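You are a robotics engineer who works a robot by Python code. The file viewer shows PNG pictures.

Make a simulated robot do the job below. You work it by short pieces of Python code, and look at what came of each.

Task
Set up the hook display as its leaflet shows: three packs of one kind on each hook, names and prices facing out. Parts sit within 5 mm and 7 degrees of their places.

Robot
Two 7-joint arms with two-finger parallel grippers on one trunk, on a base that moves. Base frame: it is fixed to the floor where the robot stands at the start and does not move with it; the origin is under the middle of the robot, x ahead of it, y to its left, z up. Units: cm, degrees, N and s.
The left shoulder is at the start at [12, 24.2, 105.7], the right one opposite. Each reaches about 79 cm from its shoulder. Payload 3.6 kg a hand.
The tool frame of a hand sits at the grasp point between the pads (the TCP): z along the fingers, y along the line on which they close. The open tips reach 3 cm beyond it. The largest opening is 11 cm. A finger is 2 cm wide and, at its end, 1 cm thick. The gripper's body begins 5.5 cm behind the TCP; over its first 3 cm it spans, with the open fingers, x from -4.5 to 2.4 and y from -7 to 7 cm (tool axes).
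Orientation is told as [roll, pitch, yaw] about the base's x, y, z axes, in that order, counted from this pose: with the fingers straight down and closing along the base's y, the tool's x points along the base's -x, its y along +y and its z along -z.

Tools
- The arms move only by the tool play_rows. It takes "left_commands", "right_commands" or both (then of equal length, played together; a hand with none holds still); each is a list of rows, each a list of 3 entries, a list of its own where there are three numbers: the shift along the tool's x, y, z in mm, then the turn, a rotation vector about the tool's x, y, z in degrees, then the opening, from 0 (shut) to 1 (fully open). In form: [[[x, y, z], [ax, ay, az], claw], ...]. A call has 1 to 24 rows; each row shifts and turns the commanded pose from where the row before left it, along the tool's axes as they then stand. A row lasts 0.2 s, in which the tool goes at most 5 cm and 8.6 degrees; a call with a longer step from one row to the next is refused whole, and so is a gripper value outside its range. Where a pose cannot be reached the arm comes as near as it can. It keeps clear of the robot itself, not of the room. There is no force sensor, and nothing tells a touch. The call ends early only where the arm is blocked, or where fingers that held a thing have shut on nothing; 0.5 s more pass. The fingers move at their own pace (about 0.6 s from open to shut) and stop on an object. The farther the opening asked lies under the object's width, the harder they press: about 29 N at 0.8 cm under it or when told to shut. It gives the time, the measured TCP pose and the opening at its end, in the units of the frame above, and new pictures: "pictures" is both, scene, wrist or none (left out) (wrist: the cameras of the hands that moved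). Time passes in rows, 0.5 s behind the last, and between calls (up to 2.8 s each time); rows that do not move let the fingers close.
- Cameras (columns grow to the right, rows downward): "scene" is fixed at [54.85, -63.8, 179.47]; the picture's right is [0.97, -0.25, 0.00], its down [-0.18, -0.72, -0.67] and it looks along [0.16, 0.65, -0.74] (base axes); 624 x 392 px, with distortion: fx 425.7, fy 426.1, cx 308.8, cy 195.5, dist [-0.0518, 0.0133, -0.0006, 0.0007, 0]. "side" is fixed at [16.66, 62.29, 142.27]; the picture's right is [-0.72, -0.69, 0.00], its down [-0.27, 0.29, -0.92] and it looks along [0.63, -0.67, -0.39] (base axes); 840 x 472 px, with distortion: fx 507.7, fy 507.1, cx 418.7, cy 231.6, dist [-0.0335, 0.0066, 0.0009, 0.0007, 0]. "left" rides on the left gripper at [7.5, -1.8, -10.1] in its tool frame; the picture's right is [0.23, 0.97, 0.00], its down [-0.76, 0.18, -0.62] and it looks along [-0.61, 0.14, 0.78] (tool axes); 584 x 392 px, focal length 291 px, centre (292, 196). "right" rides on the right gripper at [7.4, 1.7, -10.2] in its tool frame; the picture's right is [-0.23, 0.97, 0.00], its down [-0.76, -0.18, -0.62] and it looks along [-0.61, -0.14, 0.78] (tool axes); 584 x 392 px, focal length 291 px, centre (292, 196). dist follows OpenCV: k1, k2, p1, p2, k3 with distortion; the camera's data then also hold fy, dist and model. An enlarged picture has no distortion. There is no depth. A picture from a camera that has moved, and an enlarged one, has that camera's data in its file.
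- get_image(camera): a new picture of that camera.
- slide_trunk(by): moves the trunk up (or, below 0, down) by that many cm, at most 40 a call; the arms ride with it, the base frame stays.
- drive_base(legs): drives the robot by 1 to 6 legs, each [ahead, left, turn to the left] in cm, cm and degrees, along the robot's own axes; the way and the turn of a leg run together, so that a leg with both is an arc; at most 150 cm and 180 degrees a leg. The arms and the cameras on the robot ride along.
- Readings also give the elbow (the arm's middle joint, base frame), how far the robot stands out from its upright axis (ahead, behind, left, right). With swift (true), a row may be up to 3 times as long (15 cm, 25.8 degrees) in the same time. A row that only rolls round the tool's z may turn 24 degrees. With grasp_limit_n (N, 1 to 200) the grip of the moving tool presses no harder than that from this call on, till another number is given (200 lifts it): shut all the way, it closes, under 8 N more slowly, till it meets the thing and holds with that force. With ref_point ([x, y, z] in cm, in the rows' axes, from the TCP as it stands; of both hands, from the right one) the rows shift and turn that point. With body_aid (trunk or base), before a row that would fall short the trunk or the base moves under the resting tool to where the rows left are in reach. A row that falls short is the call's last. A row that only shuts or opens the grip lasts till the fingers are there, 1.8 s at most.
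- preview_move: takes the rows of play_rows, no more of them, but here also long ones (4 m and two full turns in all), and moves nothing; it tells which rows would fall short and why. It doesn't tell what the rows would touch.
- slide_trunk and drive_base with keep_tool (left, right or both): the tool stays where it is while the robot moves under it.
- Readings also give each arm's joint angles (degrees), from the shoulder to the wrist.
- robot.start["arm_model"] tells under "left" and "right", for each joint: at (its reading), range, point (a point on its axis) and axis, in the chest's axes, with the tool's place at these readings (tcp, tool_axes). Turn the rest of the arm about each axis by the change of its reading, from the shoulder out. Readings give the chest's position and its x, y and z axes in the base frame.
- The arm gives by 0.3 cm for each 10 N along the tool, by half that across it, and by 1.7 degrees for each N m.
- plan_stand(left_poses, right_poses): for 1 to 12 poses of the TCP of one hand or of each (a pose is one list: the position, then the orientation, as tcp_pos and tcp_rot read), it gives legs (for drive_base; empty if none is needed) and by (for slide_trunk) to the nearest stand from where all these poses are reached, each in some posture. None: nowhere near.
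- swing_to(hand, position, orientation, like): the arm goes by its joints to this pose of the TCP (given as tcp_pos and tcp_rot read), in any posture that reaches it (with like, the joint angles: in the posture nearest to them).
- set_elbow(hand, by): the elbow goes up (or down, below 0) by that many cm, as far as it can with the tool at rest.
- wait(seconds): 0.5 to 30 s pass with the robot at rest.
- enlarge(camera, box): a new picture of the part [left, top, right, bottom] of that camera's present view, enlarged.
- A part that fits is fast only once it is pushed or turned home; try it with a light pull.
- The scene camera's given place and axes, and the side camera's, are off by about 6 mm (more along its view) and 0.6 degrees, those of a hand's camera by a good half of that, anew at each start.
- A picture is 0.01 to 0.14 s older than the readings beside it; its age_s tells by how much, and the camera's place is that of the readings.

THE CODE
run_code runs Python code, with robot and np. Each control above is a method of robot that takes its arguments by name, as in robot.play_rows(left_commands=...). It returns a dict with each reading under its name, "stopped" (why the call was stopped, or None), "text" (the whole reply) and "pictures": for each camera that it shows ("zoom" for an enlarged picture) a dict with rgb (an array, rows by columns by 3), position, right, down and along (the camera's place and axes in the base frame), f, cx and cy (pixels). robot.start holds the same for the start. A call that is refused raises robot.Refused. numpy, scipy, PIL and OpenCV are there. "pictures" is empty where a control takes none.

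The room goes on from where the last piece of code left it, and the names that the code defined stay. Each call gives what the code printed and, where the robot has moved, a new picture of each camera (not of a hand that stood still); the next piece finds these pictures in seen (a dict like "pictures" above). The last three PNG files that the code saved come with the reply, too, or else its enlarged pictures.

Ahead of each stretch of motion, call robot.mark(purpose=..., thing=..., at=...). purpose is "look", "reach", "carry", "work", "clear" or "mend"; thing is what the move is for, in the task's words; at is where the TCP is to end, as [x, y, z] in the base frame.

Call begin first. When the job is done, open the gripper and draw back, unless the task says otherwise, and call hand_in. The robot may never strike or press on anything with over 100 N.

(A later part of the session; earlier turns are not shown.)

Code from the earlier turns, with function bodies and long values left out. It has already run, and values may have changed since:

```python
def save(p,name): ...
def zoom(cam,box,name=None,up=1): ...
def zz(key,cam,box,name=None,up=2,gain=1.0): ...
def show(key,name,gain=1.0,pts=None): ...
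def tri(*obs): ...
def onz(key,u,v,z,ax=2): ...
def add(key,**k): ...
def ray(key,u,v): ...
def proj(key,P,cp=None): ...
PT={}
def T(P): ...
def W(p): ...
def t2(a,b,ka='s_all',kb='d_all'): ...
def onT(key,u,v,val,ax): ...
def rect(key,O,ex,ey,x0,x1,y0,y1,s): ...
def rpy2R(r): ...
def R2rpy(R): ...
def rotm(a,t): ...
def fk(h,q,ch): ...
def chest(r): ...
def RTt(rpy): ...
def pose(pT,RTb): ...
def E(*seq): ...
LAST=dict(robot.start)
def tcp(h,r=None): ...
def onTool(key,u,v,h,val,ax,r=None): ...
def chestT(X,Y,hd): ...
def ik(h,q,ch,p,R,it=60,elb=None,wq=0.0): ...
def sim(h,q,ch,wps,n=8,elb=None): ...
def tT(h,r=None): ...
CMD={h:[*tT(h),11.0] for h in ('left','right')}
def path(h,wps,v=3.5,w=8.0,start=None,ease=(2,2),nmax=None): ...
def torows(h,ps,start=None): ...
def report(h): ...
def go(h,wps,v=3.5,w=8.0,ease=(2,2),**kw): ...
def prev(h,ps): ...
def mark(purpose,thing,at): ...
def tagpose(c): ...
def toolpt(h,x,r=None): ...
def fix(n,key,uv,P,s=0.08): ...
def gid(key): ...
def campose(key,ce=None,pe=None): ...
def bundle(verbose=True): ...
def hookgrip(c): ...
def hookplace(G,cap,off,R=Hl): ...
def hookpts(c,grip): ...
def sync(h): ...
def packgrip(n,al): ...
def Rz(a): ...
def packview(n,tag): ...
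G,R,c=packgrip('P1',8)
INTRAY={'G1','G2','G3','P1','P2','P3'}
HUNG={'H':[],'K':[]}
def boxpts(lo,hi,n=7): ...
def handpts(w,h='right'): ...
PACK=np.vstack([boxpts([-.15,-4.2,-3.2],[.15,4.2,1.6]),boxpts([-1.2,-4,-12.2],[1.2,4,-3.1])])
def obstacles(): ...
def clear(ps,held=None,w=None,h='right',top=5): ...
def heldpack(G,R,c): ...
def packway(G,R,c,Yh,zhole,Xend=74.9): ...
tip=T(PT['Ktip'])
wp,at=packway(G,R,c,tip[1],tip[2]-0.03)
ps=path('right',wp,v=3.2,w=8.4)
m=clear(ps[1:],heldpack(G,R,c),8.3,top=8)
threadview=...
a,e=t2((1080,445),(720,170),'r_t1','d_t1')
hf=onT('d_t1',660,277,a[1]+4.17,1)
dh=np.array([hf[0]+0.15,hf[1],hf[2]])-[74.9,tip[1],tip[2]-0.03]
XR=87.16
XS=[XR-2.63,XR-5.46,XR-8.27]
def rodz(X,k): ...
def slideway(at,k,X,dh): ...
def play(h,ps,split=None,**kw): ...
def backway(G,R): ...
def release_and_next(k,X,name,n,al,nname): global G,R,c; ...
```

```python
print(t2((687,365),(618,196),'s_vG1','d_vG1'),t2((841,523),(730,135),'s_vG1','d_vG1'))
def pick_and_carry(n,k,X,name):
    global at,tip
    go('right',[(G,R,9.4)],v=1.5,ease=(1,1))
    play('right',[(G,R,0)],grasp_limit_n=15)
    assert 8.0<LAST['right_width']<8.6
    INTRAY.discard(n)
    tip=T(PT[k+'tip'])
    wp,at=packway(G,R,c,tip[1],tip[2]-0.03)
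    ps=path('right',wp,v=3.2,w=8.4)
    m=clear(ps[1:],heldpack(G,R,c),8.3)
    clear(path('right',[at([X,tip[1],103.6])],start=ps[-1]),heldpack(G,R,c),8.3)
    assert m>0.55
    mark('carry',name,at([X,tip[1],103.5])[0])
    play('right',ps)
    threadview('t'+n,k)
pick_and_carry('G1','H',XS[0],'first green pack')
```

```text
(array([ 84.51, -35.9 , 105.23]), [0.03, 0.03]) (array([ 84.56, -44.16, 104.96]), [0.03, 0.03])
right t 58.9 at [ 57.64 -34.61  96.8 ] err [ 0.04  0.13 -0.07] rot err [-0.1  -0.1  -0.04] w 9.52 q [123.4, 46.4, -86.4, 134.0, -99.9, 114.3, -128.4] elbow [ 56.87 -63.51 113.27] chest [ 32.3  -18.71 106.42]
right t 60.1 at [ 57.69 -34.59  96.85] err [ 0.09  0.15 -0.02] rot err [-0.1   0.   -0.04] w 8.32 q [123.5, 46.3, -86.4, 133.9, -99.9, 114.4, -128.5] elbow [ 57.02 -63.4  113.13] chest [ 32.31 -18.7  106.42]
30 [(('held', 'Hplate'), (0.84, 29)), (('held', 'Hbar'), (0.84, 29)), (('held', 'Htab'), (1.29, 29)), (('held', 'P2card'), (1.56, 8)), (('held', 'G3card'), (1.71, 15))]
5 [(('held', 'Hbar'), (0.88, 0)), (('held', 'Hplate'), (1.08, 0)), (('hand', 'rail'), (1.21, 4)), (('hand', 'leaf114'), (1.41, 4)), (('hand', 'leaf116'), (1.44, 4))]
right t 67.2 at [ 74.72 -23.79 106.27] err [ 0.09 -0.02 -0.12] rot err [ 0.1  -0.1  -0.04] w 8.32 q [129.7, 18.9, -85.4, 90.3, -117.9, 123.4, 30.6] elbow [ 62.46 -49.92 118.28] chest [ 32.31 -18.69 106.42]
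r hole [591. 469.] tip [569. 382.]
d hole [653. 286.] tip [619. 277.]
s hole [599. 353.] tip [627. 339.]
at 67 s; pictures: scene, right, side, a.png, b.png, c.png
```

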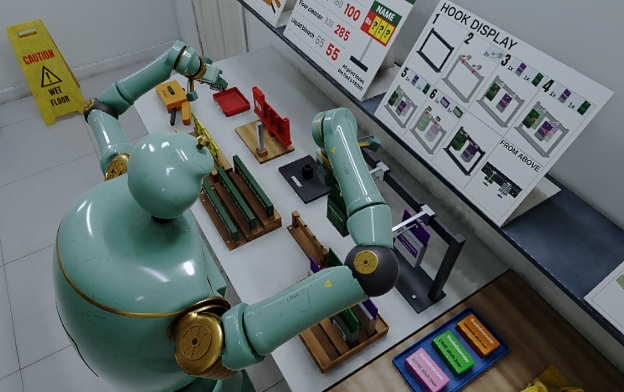

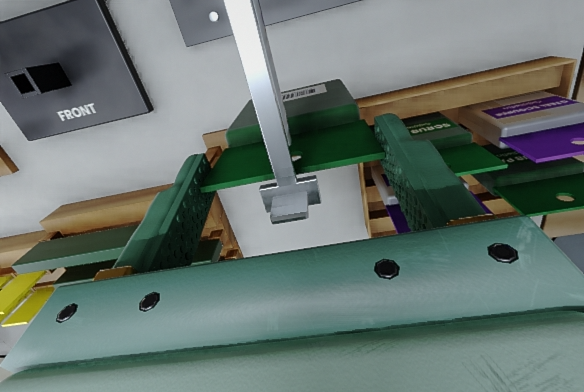

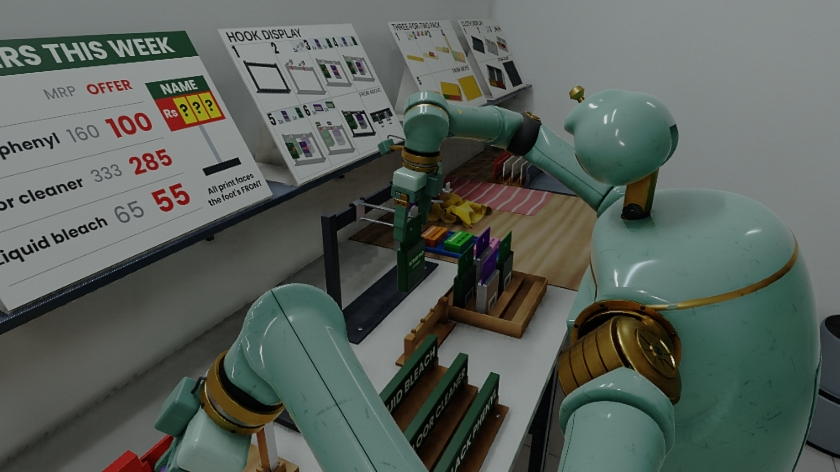

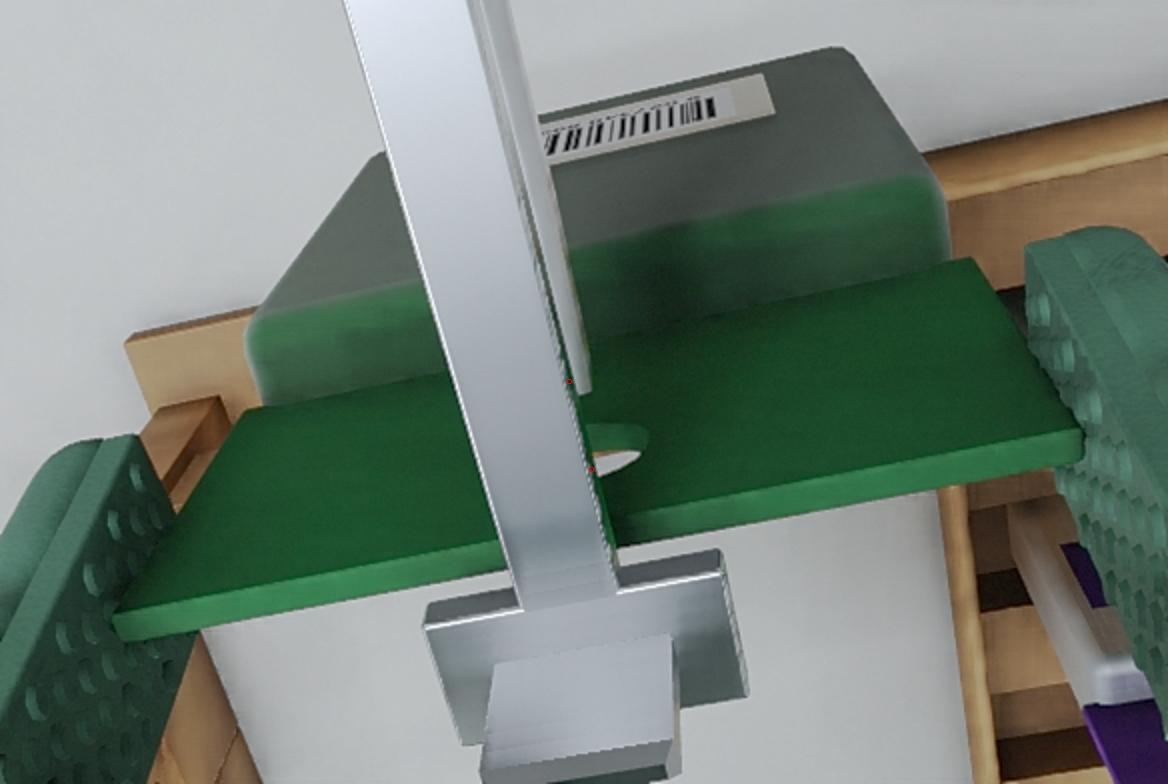

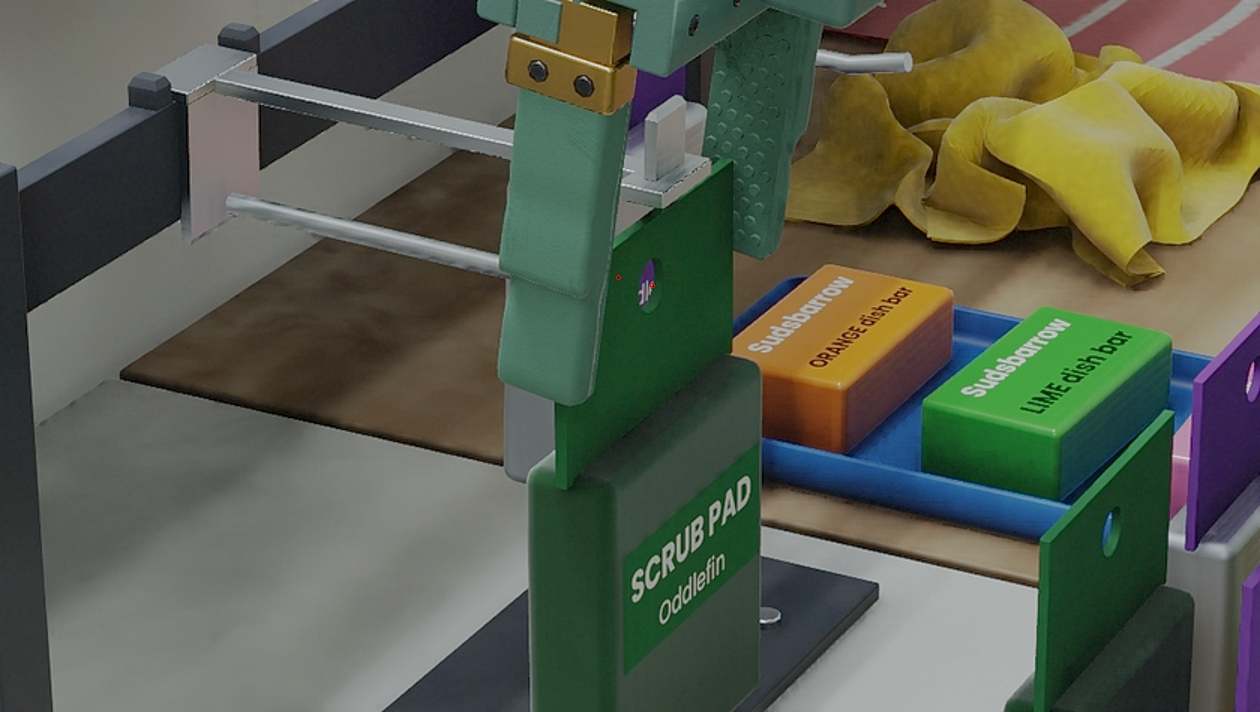

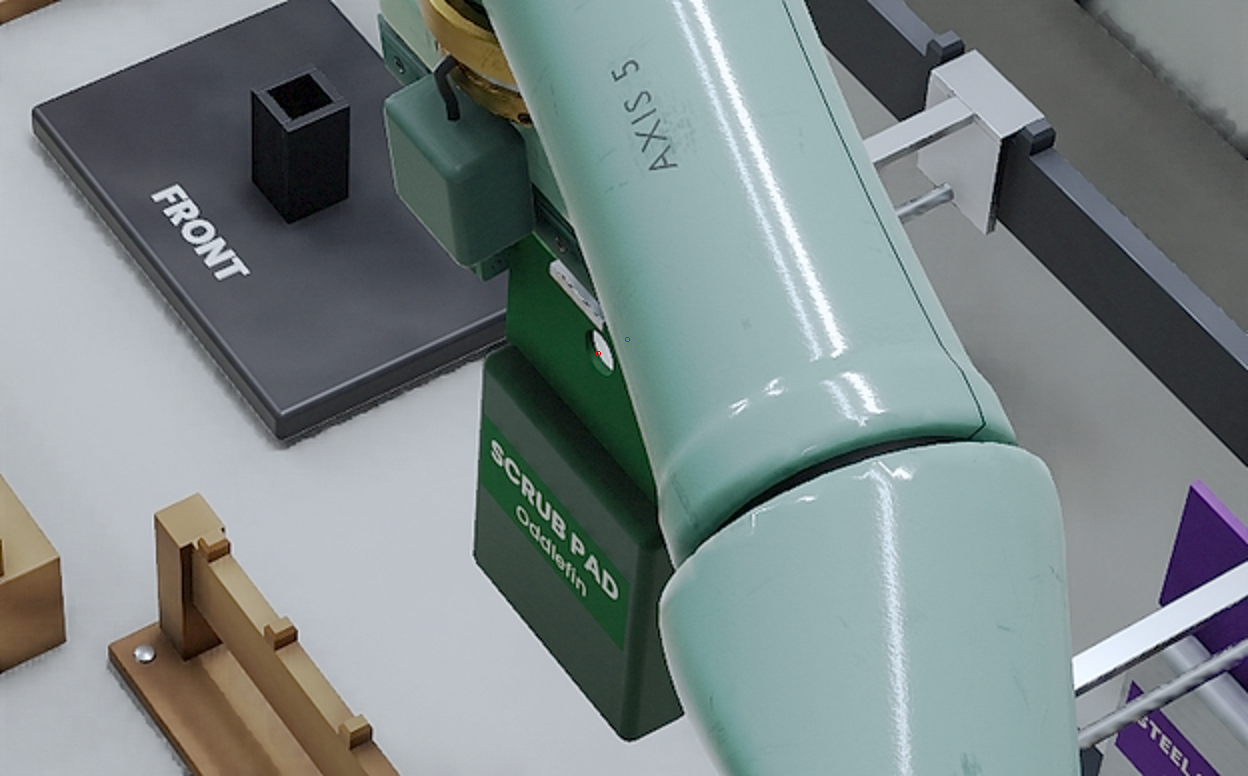

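```python
hf,e=t2((600,352),(650,286),'s_tG1','d_tG1'); dh=hf+[0.15,0,0]-[74.9,tip[1],tip[2]-0.03]; print(dh,e)
assert np.abs(dh).max()<0.35
def slide(k,X,dh):
    go('right',slideway(at,k,X,dh),v=1.3,ease=(2,2))
    zz('r_sl','right',[110,20,490,275],'a.png',2,1.5)
    zz('d_sl','side',[335,165,465,275],'b.png',1.5,1.7)
slide('H',XS[0],dh)
```

```text
[ 0.2   0.03 -0.01] [0.0, 0.0]
right t 69.8 at [ 84.1  -23.8  105.91] err [ 0.04  0.02 -0.06] rot err [ 0.1  -0.1  -0.04] w 8.32 q [129.0, 9.7, -92.0, 62.7, -118.0, 119.9, 12.9] elbow [ 62.9  -45.3  118.13] chest [ 32.31 -18.7  106.42]
at 70 s; pictures: scene, right, side, a.png, b.png
```

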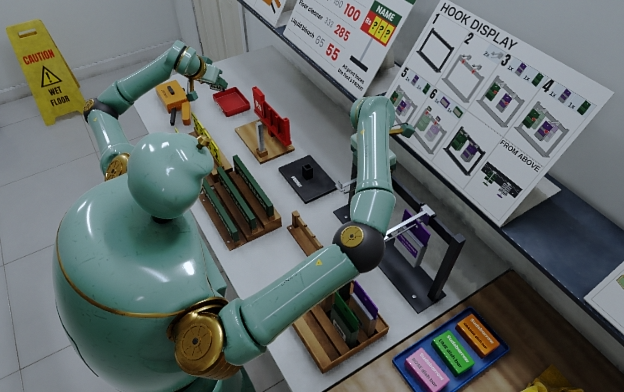

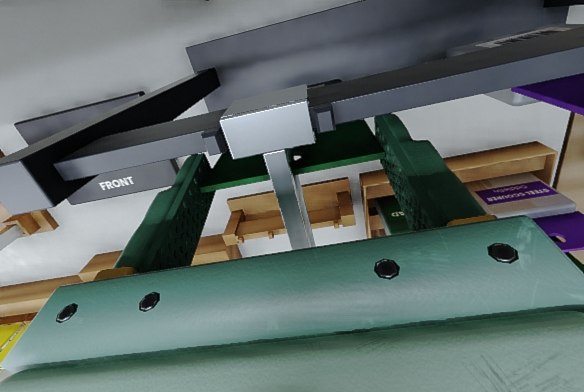

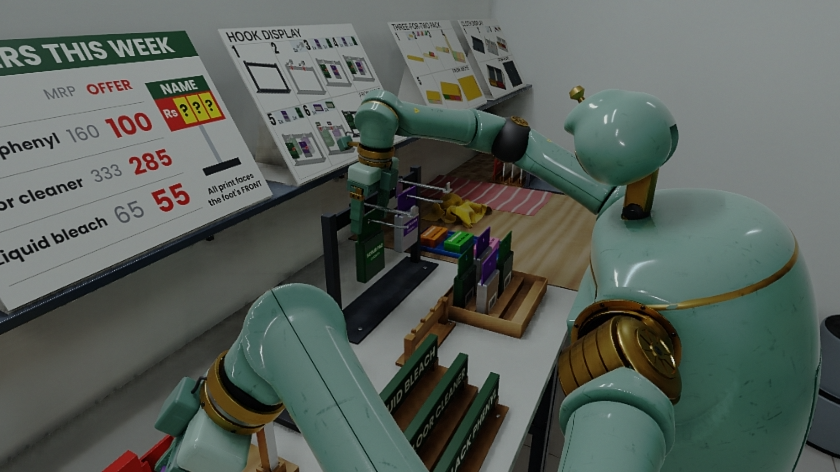

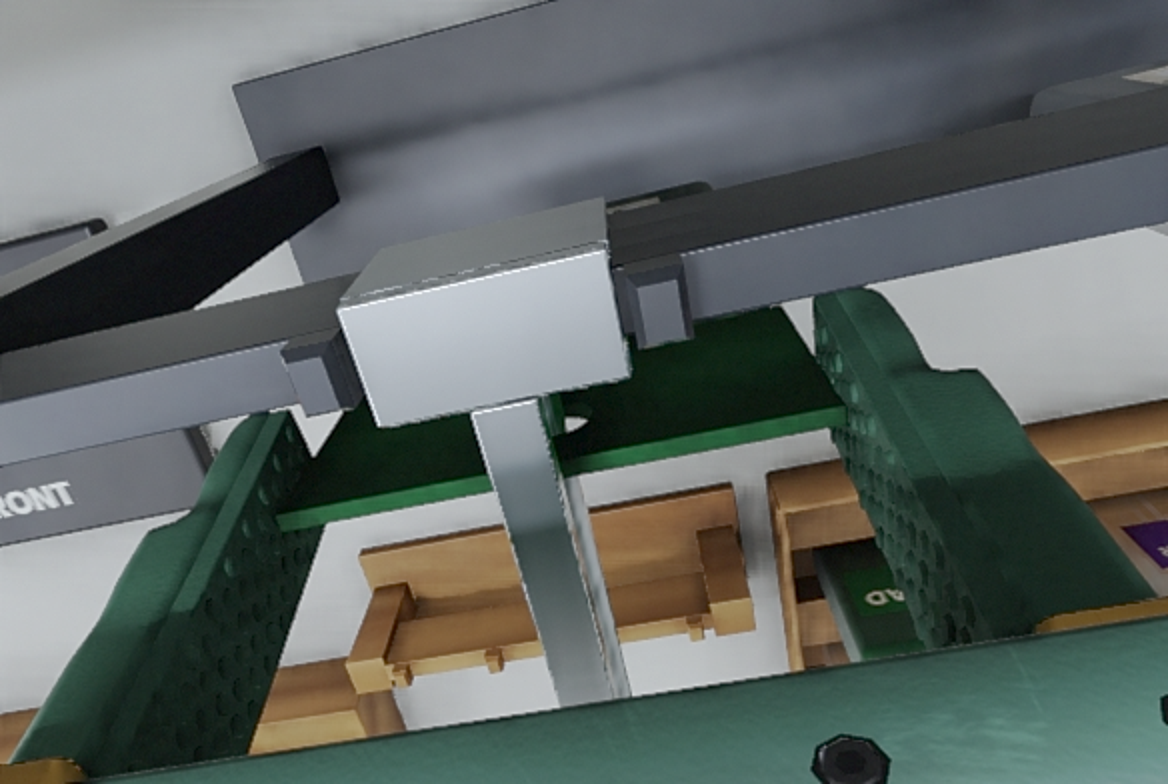

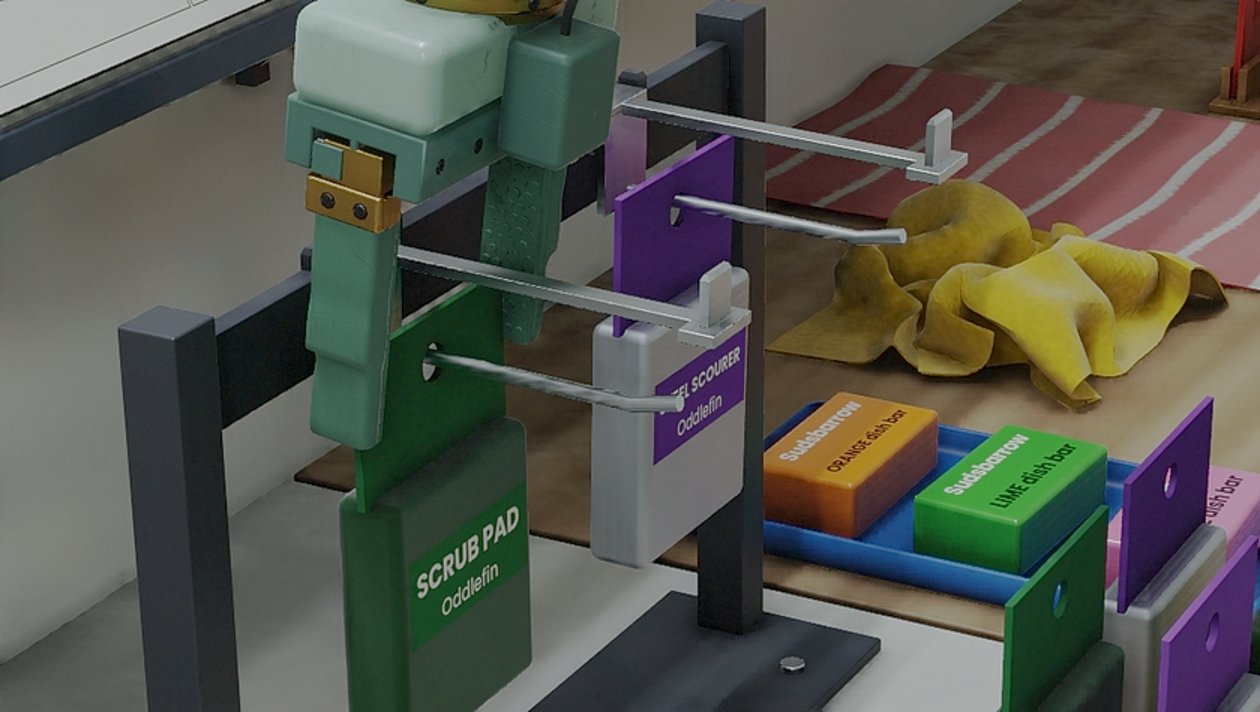

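```python
def backway(G,R):
    p0,R0_=CMD['right'][:2]; Y=p0[1]
    A=np.array([p0[0]-2.5,Y,112.6]); B=G+[0,0,7.0]; M=(A+B)/2; M[2]=112.6; M[0]=min(M[0],70)
    return path('right',[(A,R0_,9.5),(M,Rz(-90)@R,9.5),(B,R,9.4),(G+[0,0,3.0],R,9.4)],v=3.2,w=8.4,start=(p0,R0_,9.5),ease=(1,2)),A
release_and_next('H',XS[0],'first green pack','P2',4,'second purple pack')
```

```text
24 [(('hand', 'P2card'), (0.93, 23)), (('hand', 'G2card'), (0.94, 23)), (('hand', 'Htab'), (1.9, 3)), (('hand', 'Hplate'), (2.74, 3)), (('hand', 'Hbar'), (3.16, 3))]
1 [(('hand', 'G2card'), (0.49, 0)), (('hand', 'P2card'), (0.51, 0)), (('hand', 'P2body'), (2.53, 0)), (('hand', 'G2body'), (2.53, 0)), (('hand', 'P3card'), (3.76, 0))]
right t 70.3 at [ 84.05 -23.79 105.93] err [-0.01  0.03 -0.04] rot err [ 0.1  -0.1  -0.04] w 9.49 q [129.1, 9.7, -92.0, 62.8, -117.9, 120.0, 12.9] elbow [ 62.9  -45.3  118.13] chest [ 32.31 -18.69 106.42]
right t 76.6 at [ 62.77 -34.73  99.78] err [ 0.1   0.01 -0.1 ] rot err [-0.1   0.2   0.15] w 9.49 q [132.0, 44.3, -92.8, 123.9, -99.8, 114.1, -137.6] elbow [ 56.19 -62.41 116.49] chest [ 32.12 -18.8  106.35]
P2L [797. 341.]
P2R [325. 435.]
P2h [551. 347.]
at 77 s; pictures: scene, right, side, a.png, b.png, c.png
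```

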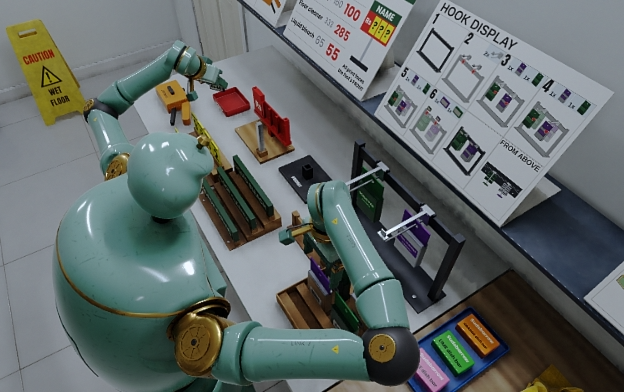

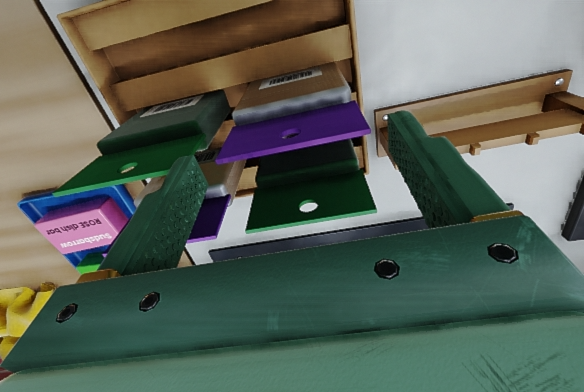

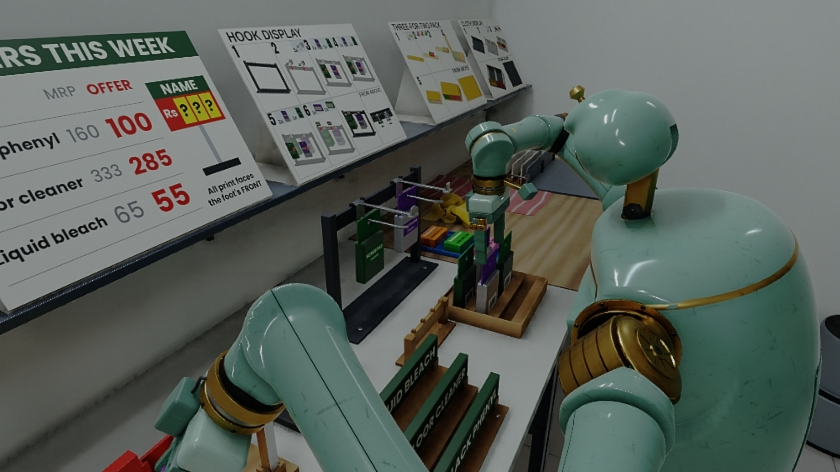

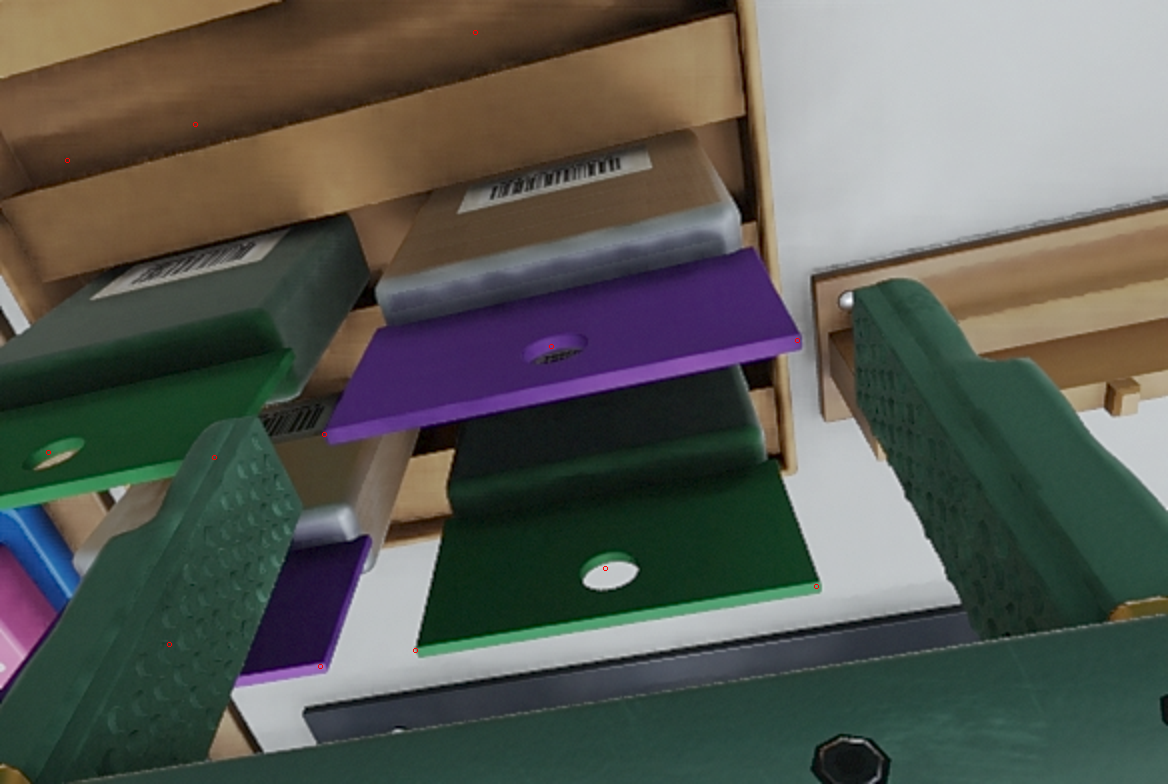

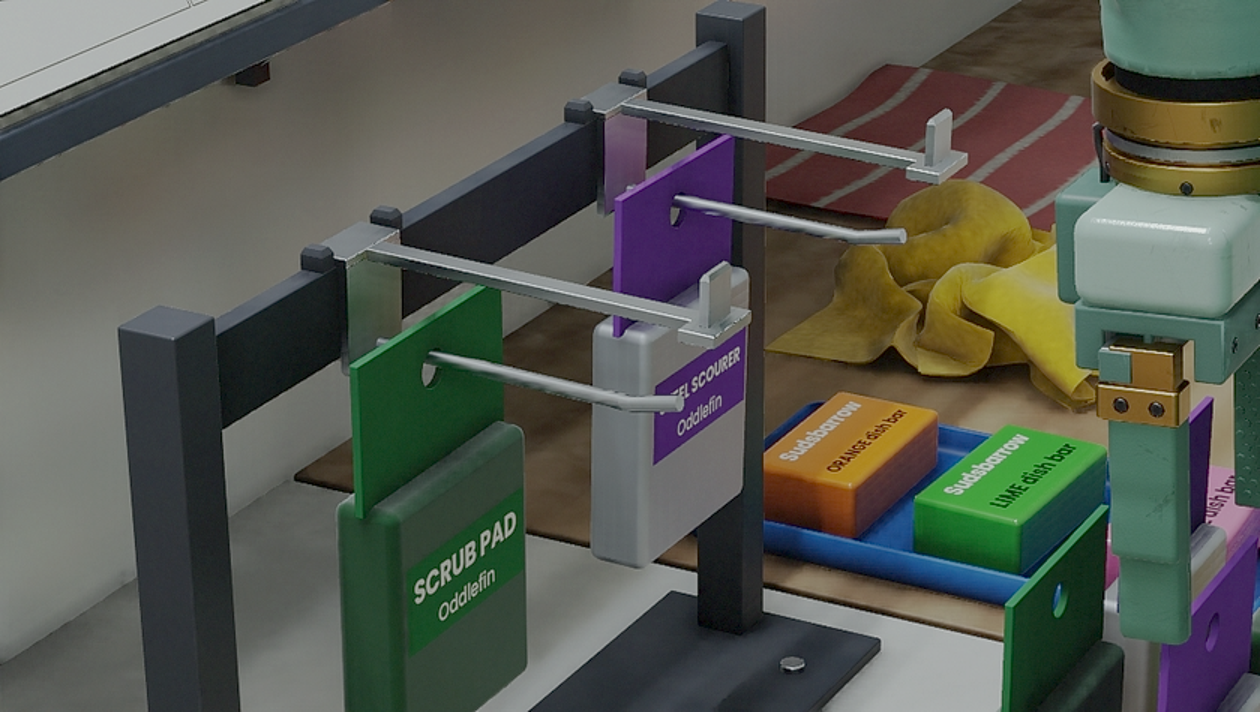

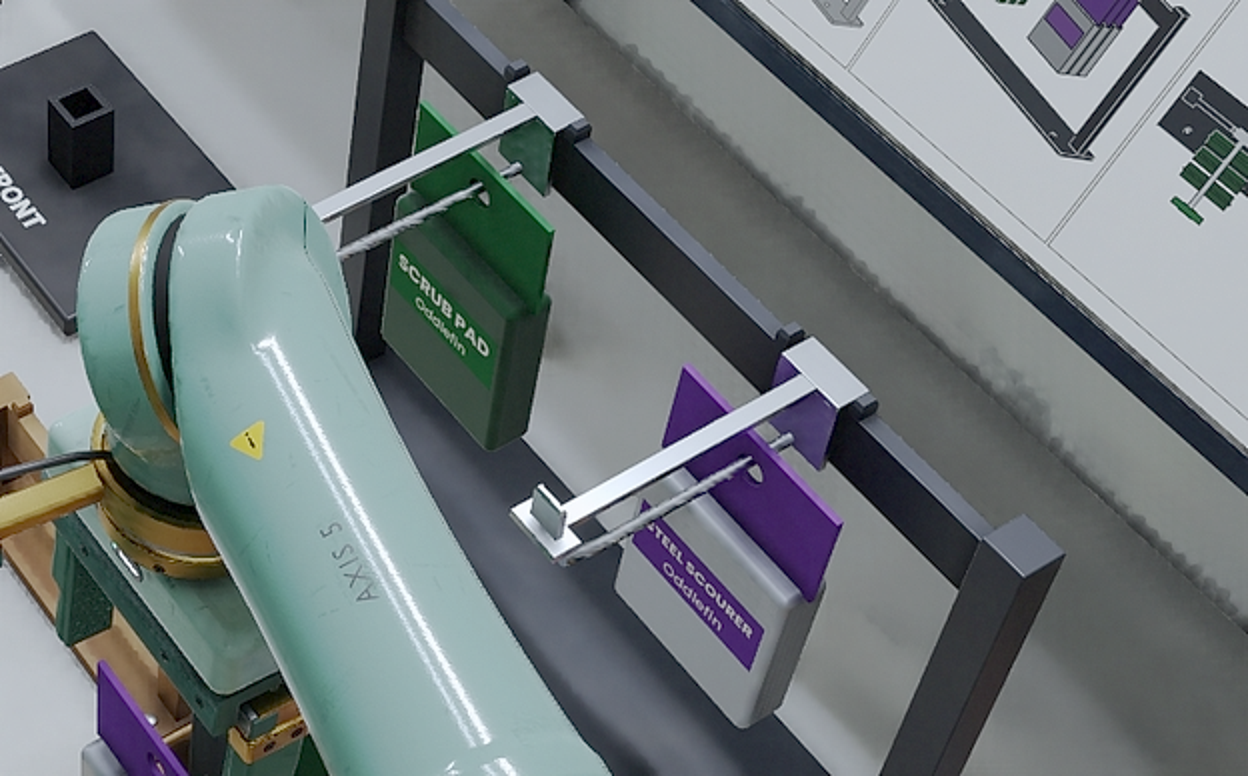

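```python
a=t2((423,101),(354,361),'s_vP2','d_vP2'); print(a,onT('s_vP2',552,231,a[0][2],2))
pick_and_carry('P2','K',XS[1],'second purple pack')
```

```text
(array([ 84.46, -19.67, 105.2 ]), [0.05, 0.05]) [ 84.42 -28.02 105.2 ]
right t 77.5 at [ 62.74 -34.7   96.76] err [ 0.07  0.04 -0.12] rot err [-0.1   0.1   0.05] w 9.49 q [128.3, 44.8, -94.3, 126.2, -102.5, 110.6, -134.8] elbow [ 56.95 -62.76 115.01] chest [ 32.1  -18.8  106.35]
right t 78.8 at [ 62.67 -34.72  96.86] err [-0.    0.02 -0.02] rot err [-0.1   0.2   0.05] w 8.32 q [128.3, 44.9, -94.2, 126.3, -102.4, 110.6, -134.8] elbow [ 56.4  -62.85 114.63] chest [ 32.1  -18.8  106.35]
30 [(('held', 'Kplate'), (0.9, 28)), (('held', 'Kbar'), (0.9, 29)), (('held', 'G3card'), (1.13, 24)), (('held', 'Ktab'), (1.35, 29)), (('hand', 'G2card'), (1.39, 0))]
4 [(('held', 'Kpk0'), (0.43, 3)), (('held', 'Kbar'), (0.96, 0)), (('held', 'Kplate'), (1.18, 0)), (('held', 'Kcd0'), (1.48, 3)), (('hand', 'Kcd0'), (1.61, 3))]
right t 86.4 at [ 74.74 -40.04 106.37] err [-0.03 -0.15  0.03] rot err [-0.1   0.2   0.14] w 8.32 q [131.5, 42.8, -88.7, 97.7, -118.8, 130.0, 10.3] elbow [ 56.69 -61.76 116.67] chest [ 32.11 -18.81 106.35]
r hole [587. 469.] tip [565. 384.]
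d hole [663. 279.] tip [631. 272.]
s hole [615. 368.] tip [645. 351.]
at 86 s; pictures: scene, right, side, a.png, b.png, c.png
```

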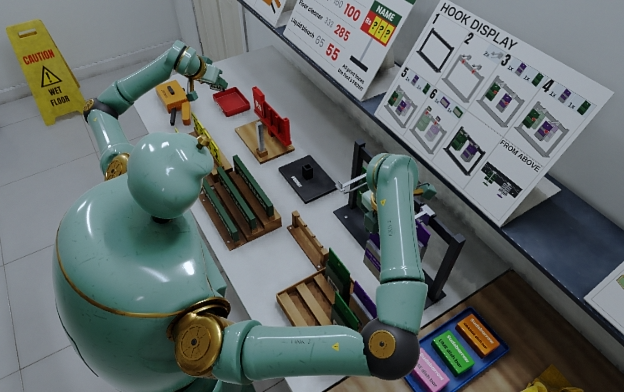

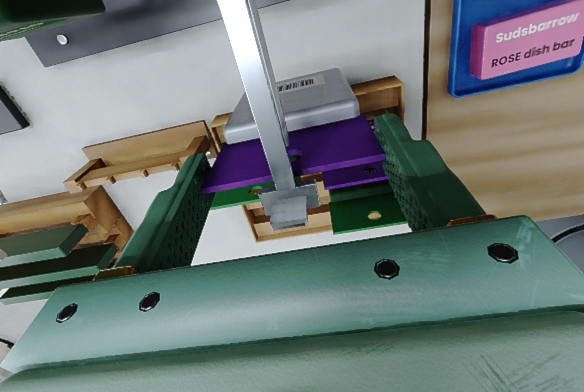

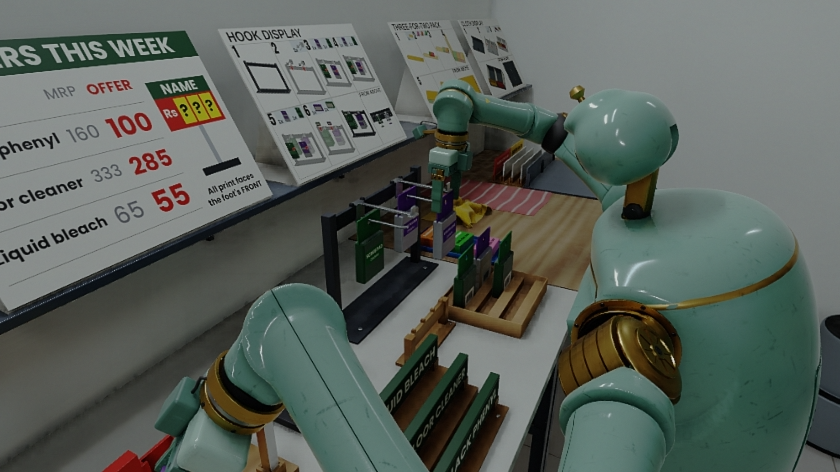

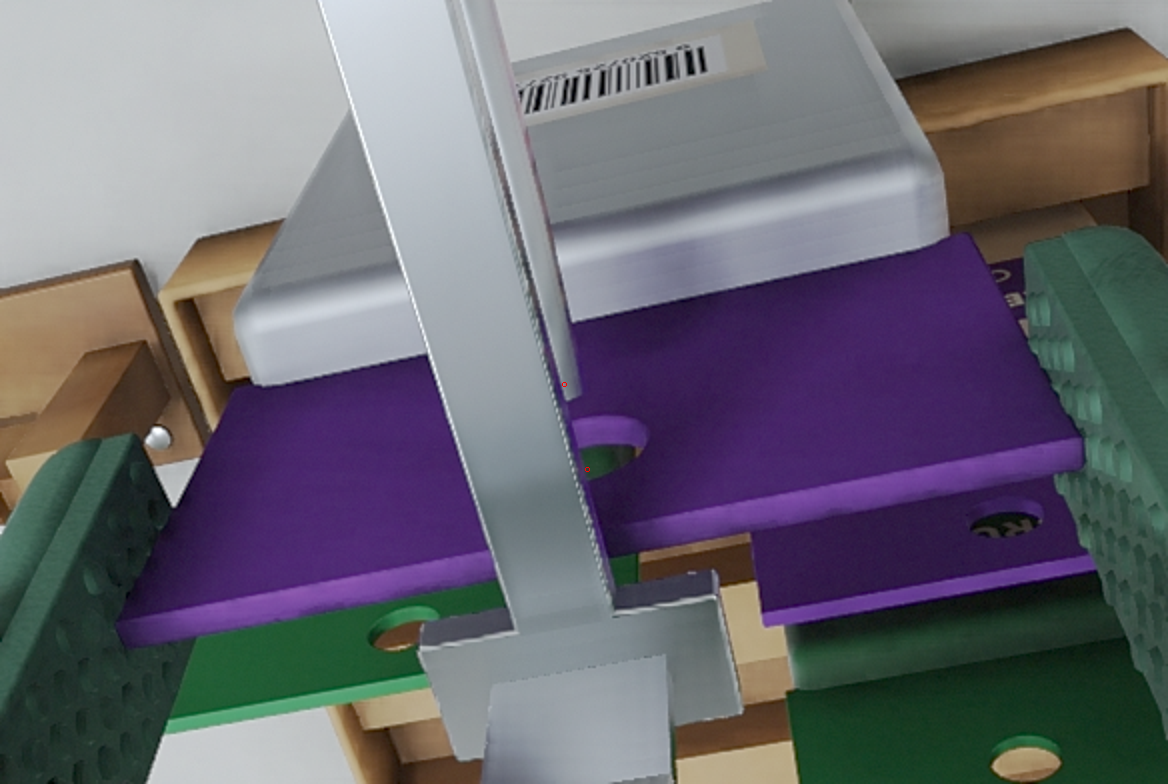

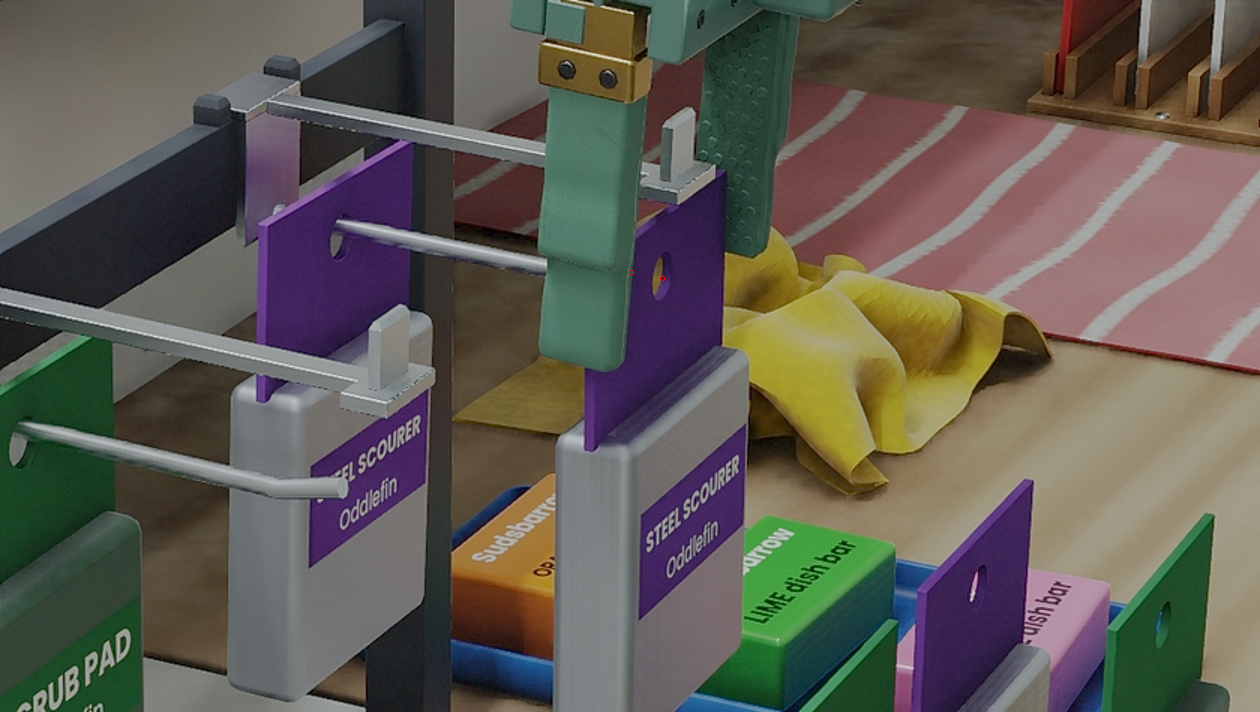

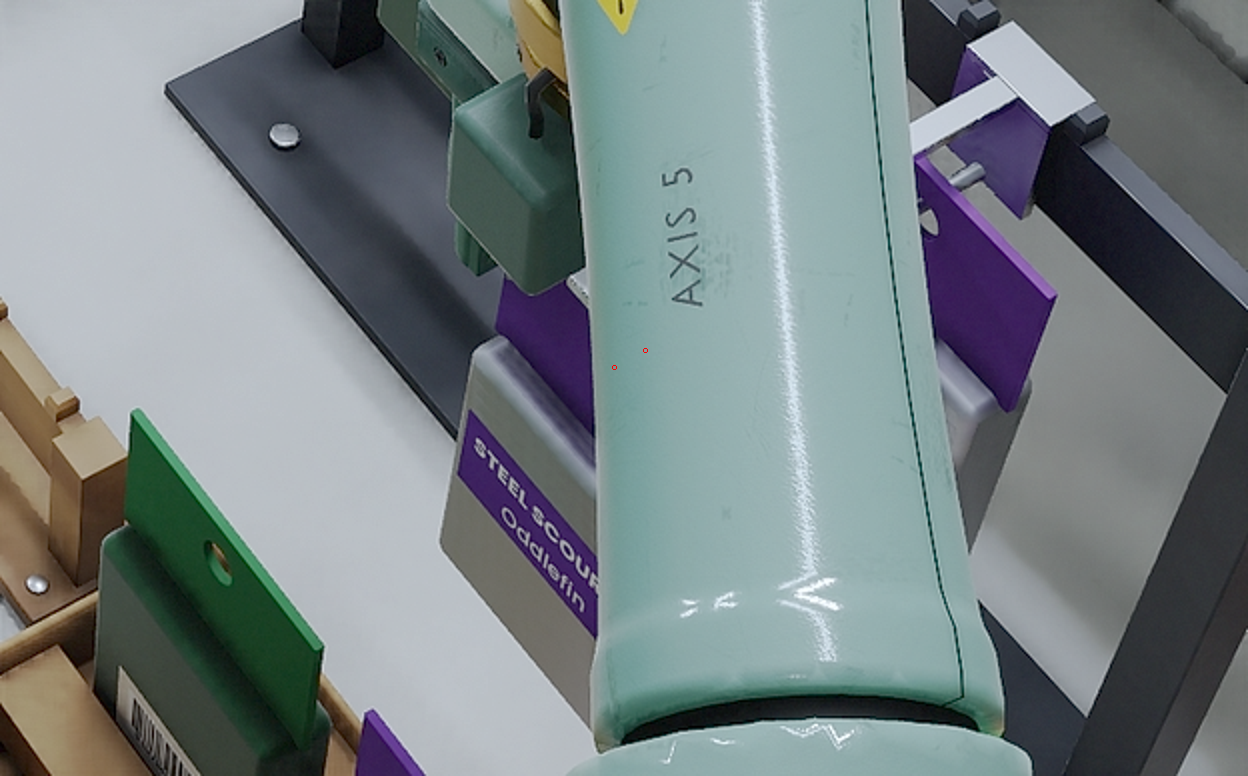

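```python
def holeoff(n,cardR,cardL,plL,plR,dhole):
    k='r_t'+n
    cy=(onT(k,*cardR,105.65,2)+onT(k,*cardL,105.65,2))/2; py=(onT(k,*plL,106.88,2)+onT(k,*plR,106.88,2))/2
    dy=cy[1]-py[1]; hf=onT('d_t'+n,*dhole,tip[1]+dy,1)
    dh=hf+[0.15,0,0]-[74.9,tip[1],tip[2]-0.03]; print(cy,py,dh); assert np.abs(dh).max()<0.35; return dh
holeoff('1',(1080,445),(115,624),(419,627),(723,570),(660,277))
dh=holeoff('P2',(1079,455),(121,635),(419,650),(717,590),(662,277))
slide('K',XS[1],dh)
```

```text
[ 75.06 -39.89 105.65] [ 75.14 -39.91 106.88] [0.22 0.01 0.04]
[ 75.04 -39.88 105.65] [ 75.14 -39.83 106.88] [ 0.19 -0.04  0.03]
right t 88.3 at [ 81.44 -39.71 105.84] err [0.06 0.12 0.02] rot err [ 0.2  -0.1  -0.34] w 8.32 q [129.9, 35.3, -92.3, 80.8, -120.3, 126.6, 2.3] elbow [ 59.34 -58.16 116.97] chest [ 32.12 -18.8  106.35]
at 88 s; pictures: scene, right, side, a.png, b.png
```

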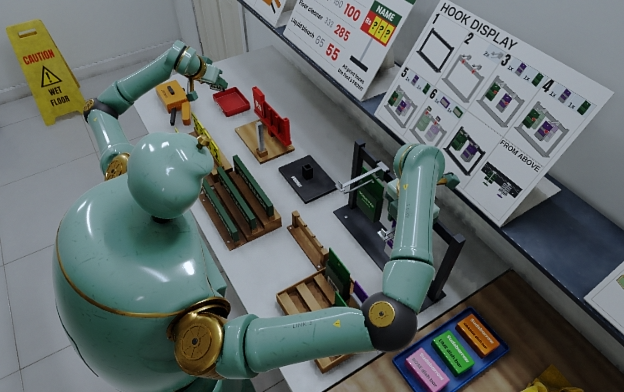

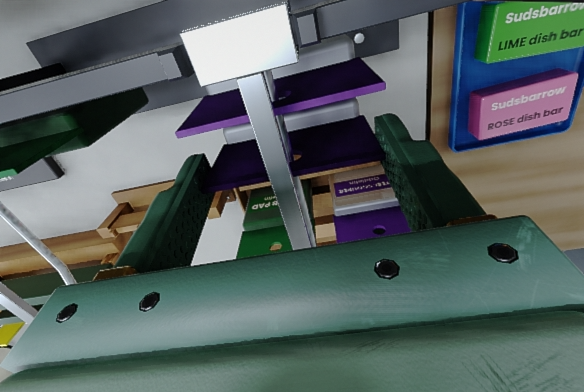

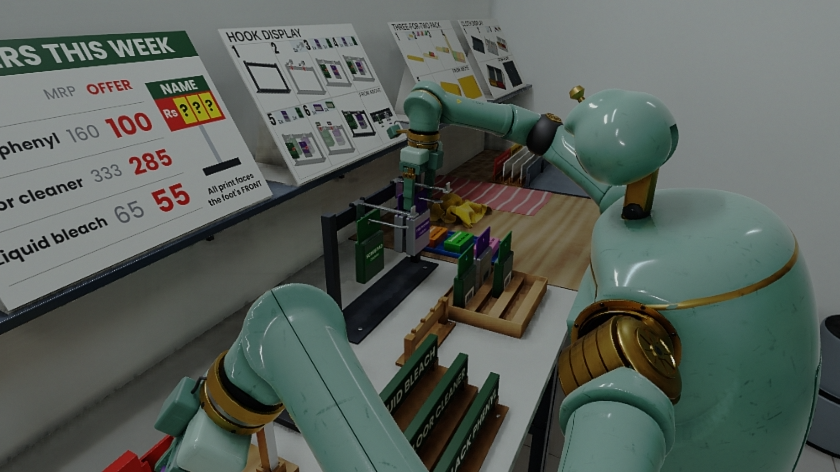

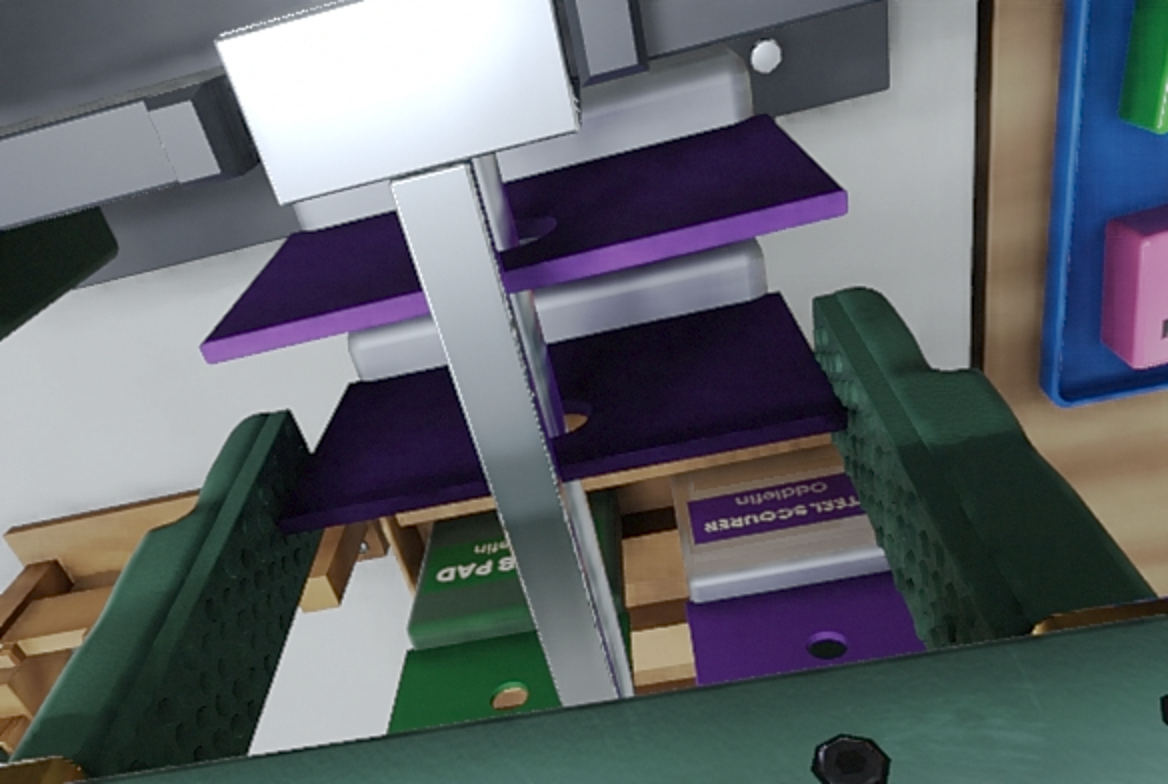

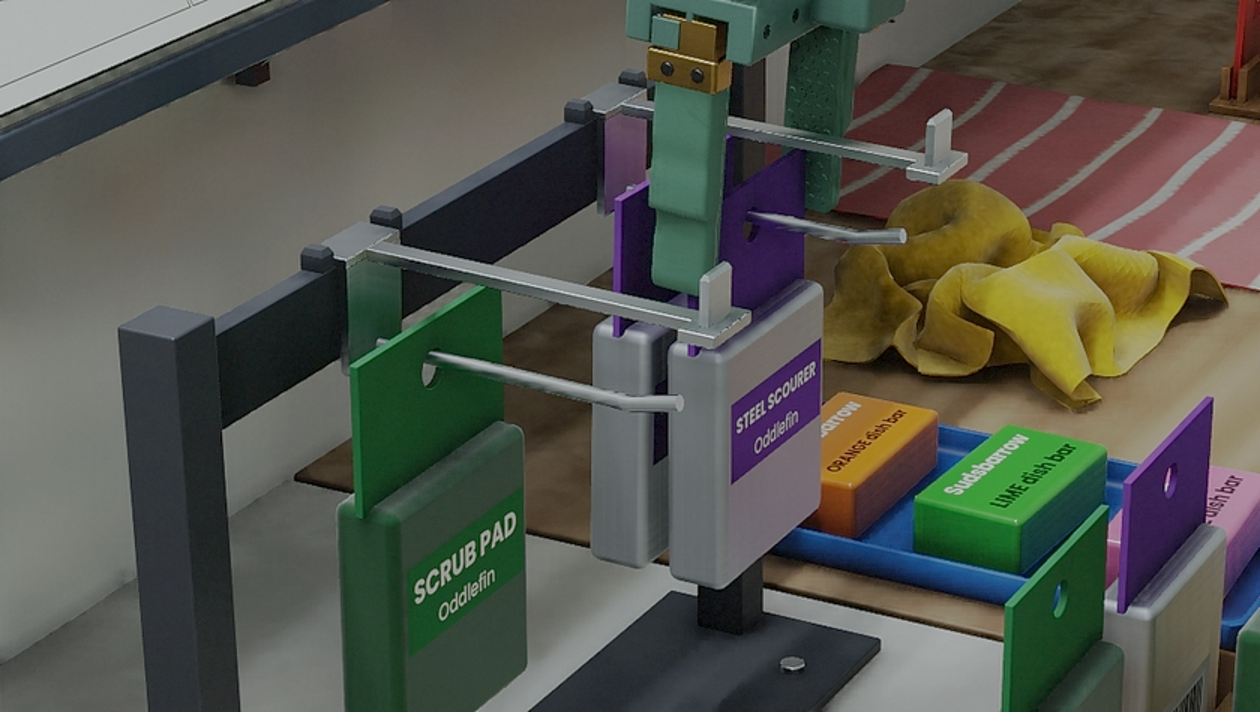

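```python
def check_next(n,al,k,X):
    G_,R_,c_=packgrip(n,al); ps,A=backway(G_,R_); t=T(PT[k+'tip']); wp,at_=packway(G_,R_,c_,t[1],t[2])
    r=prev('right',ps[2::3]+[(G_,R_,9.4)]+wp+[at_([X,t[1],103.5])]); return 'short' not in r['text']
if check_next('G2',4,'H',XS[1]):
    release_and_next('K',XS[1],'second purple pack','G2',4,'second green pack')
```

```text
every row is in reach
24 [(('hand', 'G2card'), (0.93, 23)), (('hand', 'Ktab'), (1.06, 11)), (('hand', 'Kplate'), (2.26, 13)), (('hand', 'Kbar'), (2.44, 11)), (('hand', 'P3card'), (4.23, 23))]
1 [(('hand', 'G2card'), (0.51, 0)), (('hand', 'G2body'), (2.53, 0)), (('hand', 'G3card'), (3.78, 0)), (('hand', 'P3card'), (3.8, 0)), (('hand', 'P3body'), (3.99, 0))]
right t 89.1 at [ 81.42 -39.74 105.83] err [0.05 0.09 0.01] rot err [ 0.2  -0.2  -0.34] w 9.5 q [129.9, 35.4, -92.2, 80.9, -120.3, 126.6, 2.4] elbow [ 58.9  -58.45 116.79] chest [ 32.11 -18.81 106.35]
right t 95.5 at [ 62.62 -45.21  99.86] err [-0.04 -0.05 -0.03] rot err [ 0.2  -0.   -0.17] w 9.5 q [142.1, 63.0, -104.3, 126.2, -103.5, 119.4, -157.4] elbow [ 48.02 -69.79 115.05] chest [ 32.11 -18.81 106.35]
G2L [800. 348.]
G2R [332. 445.]
G2h [556. 356.]
at 96 s; pictures: scene, right, side, a.png, b.png, c.png
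```

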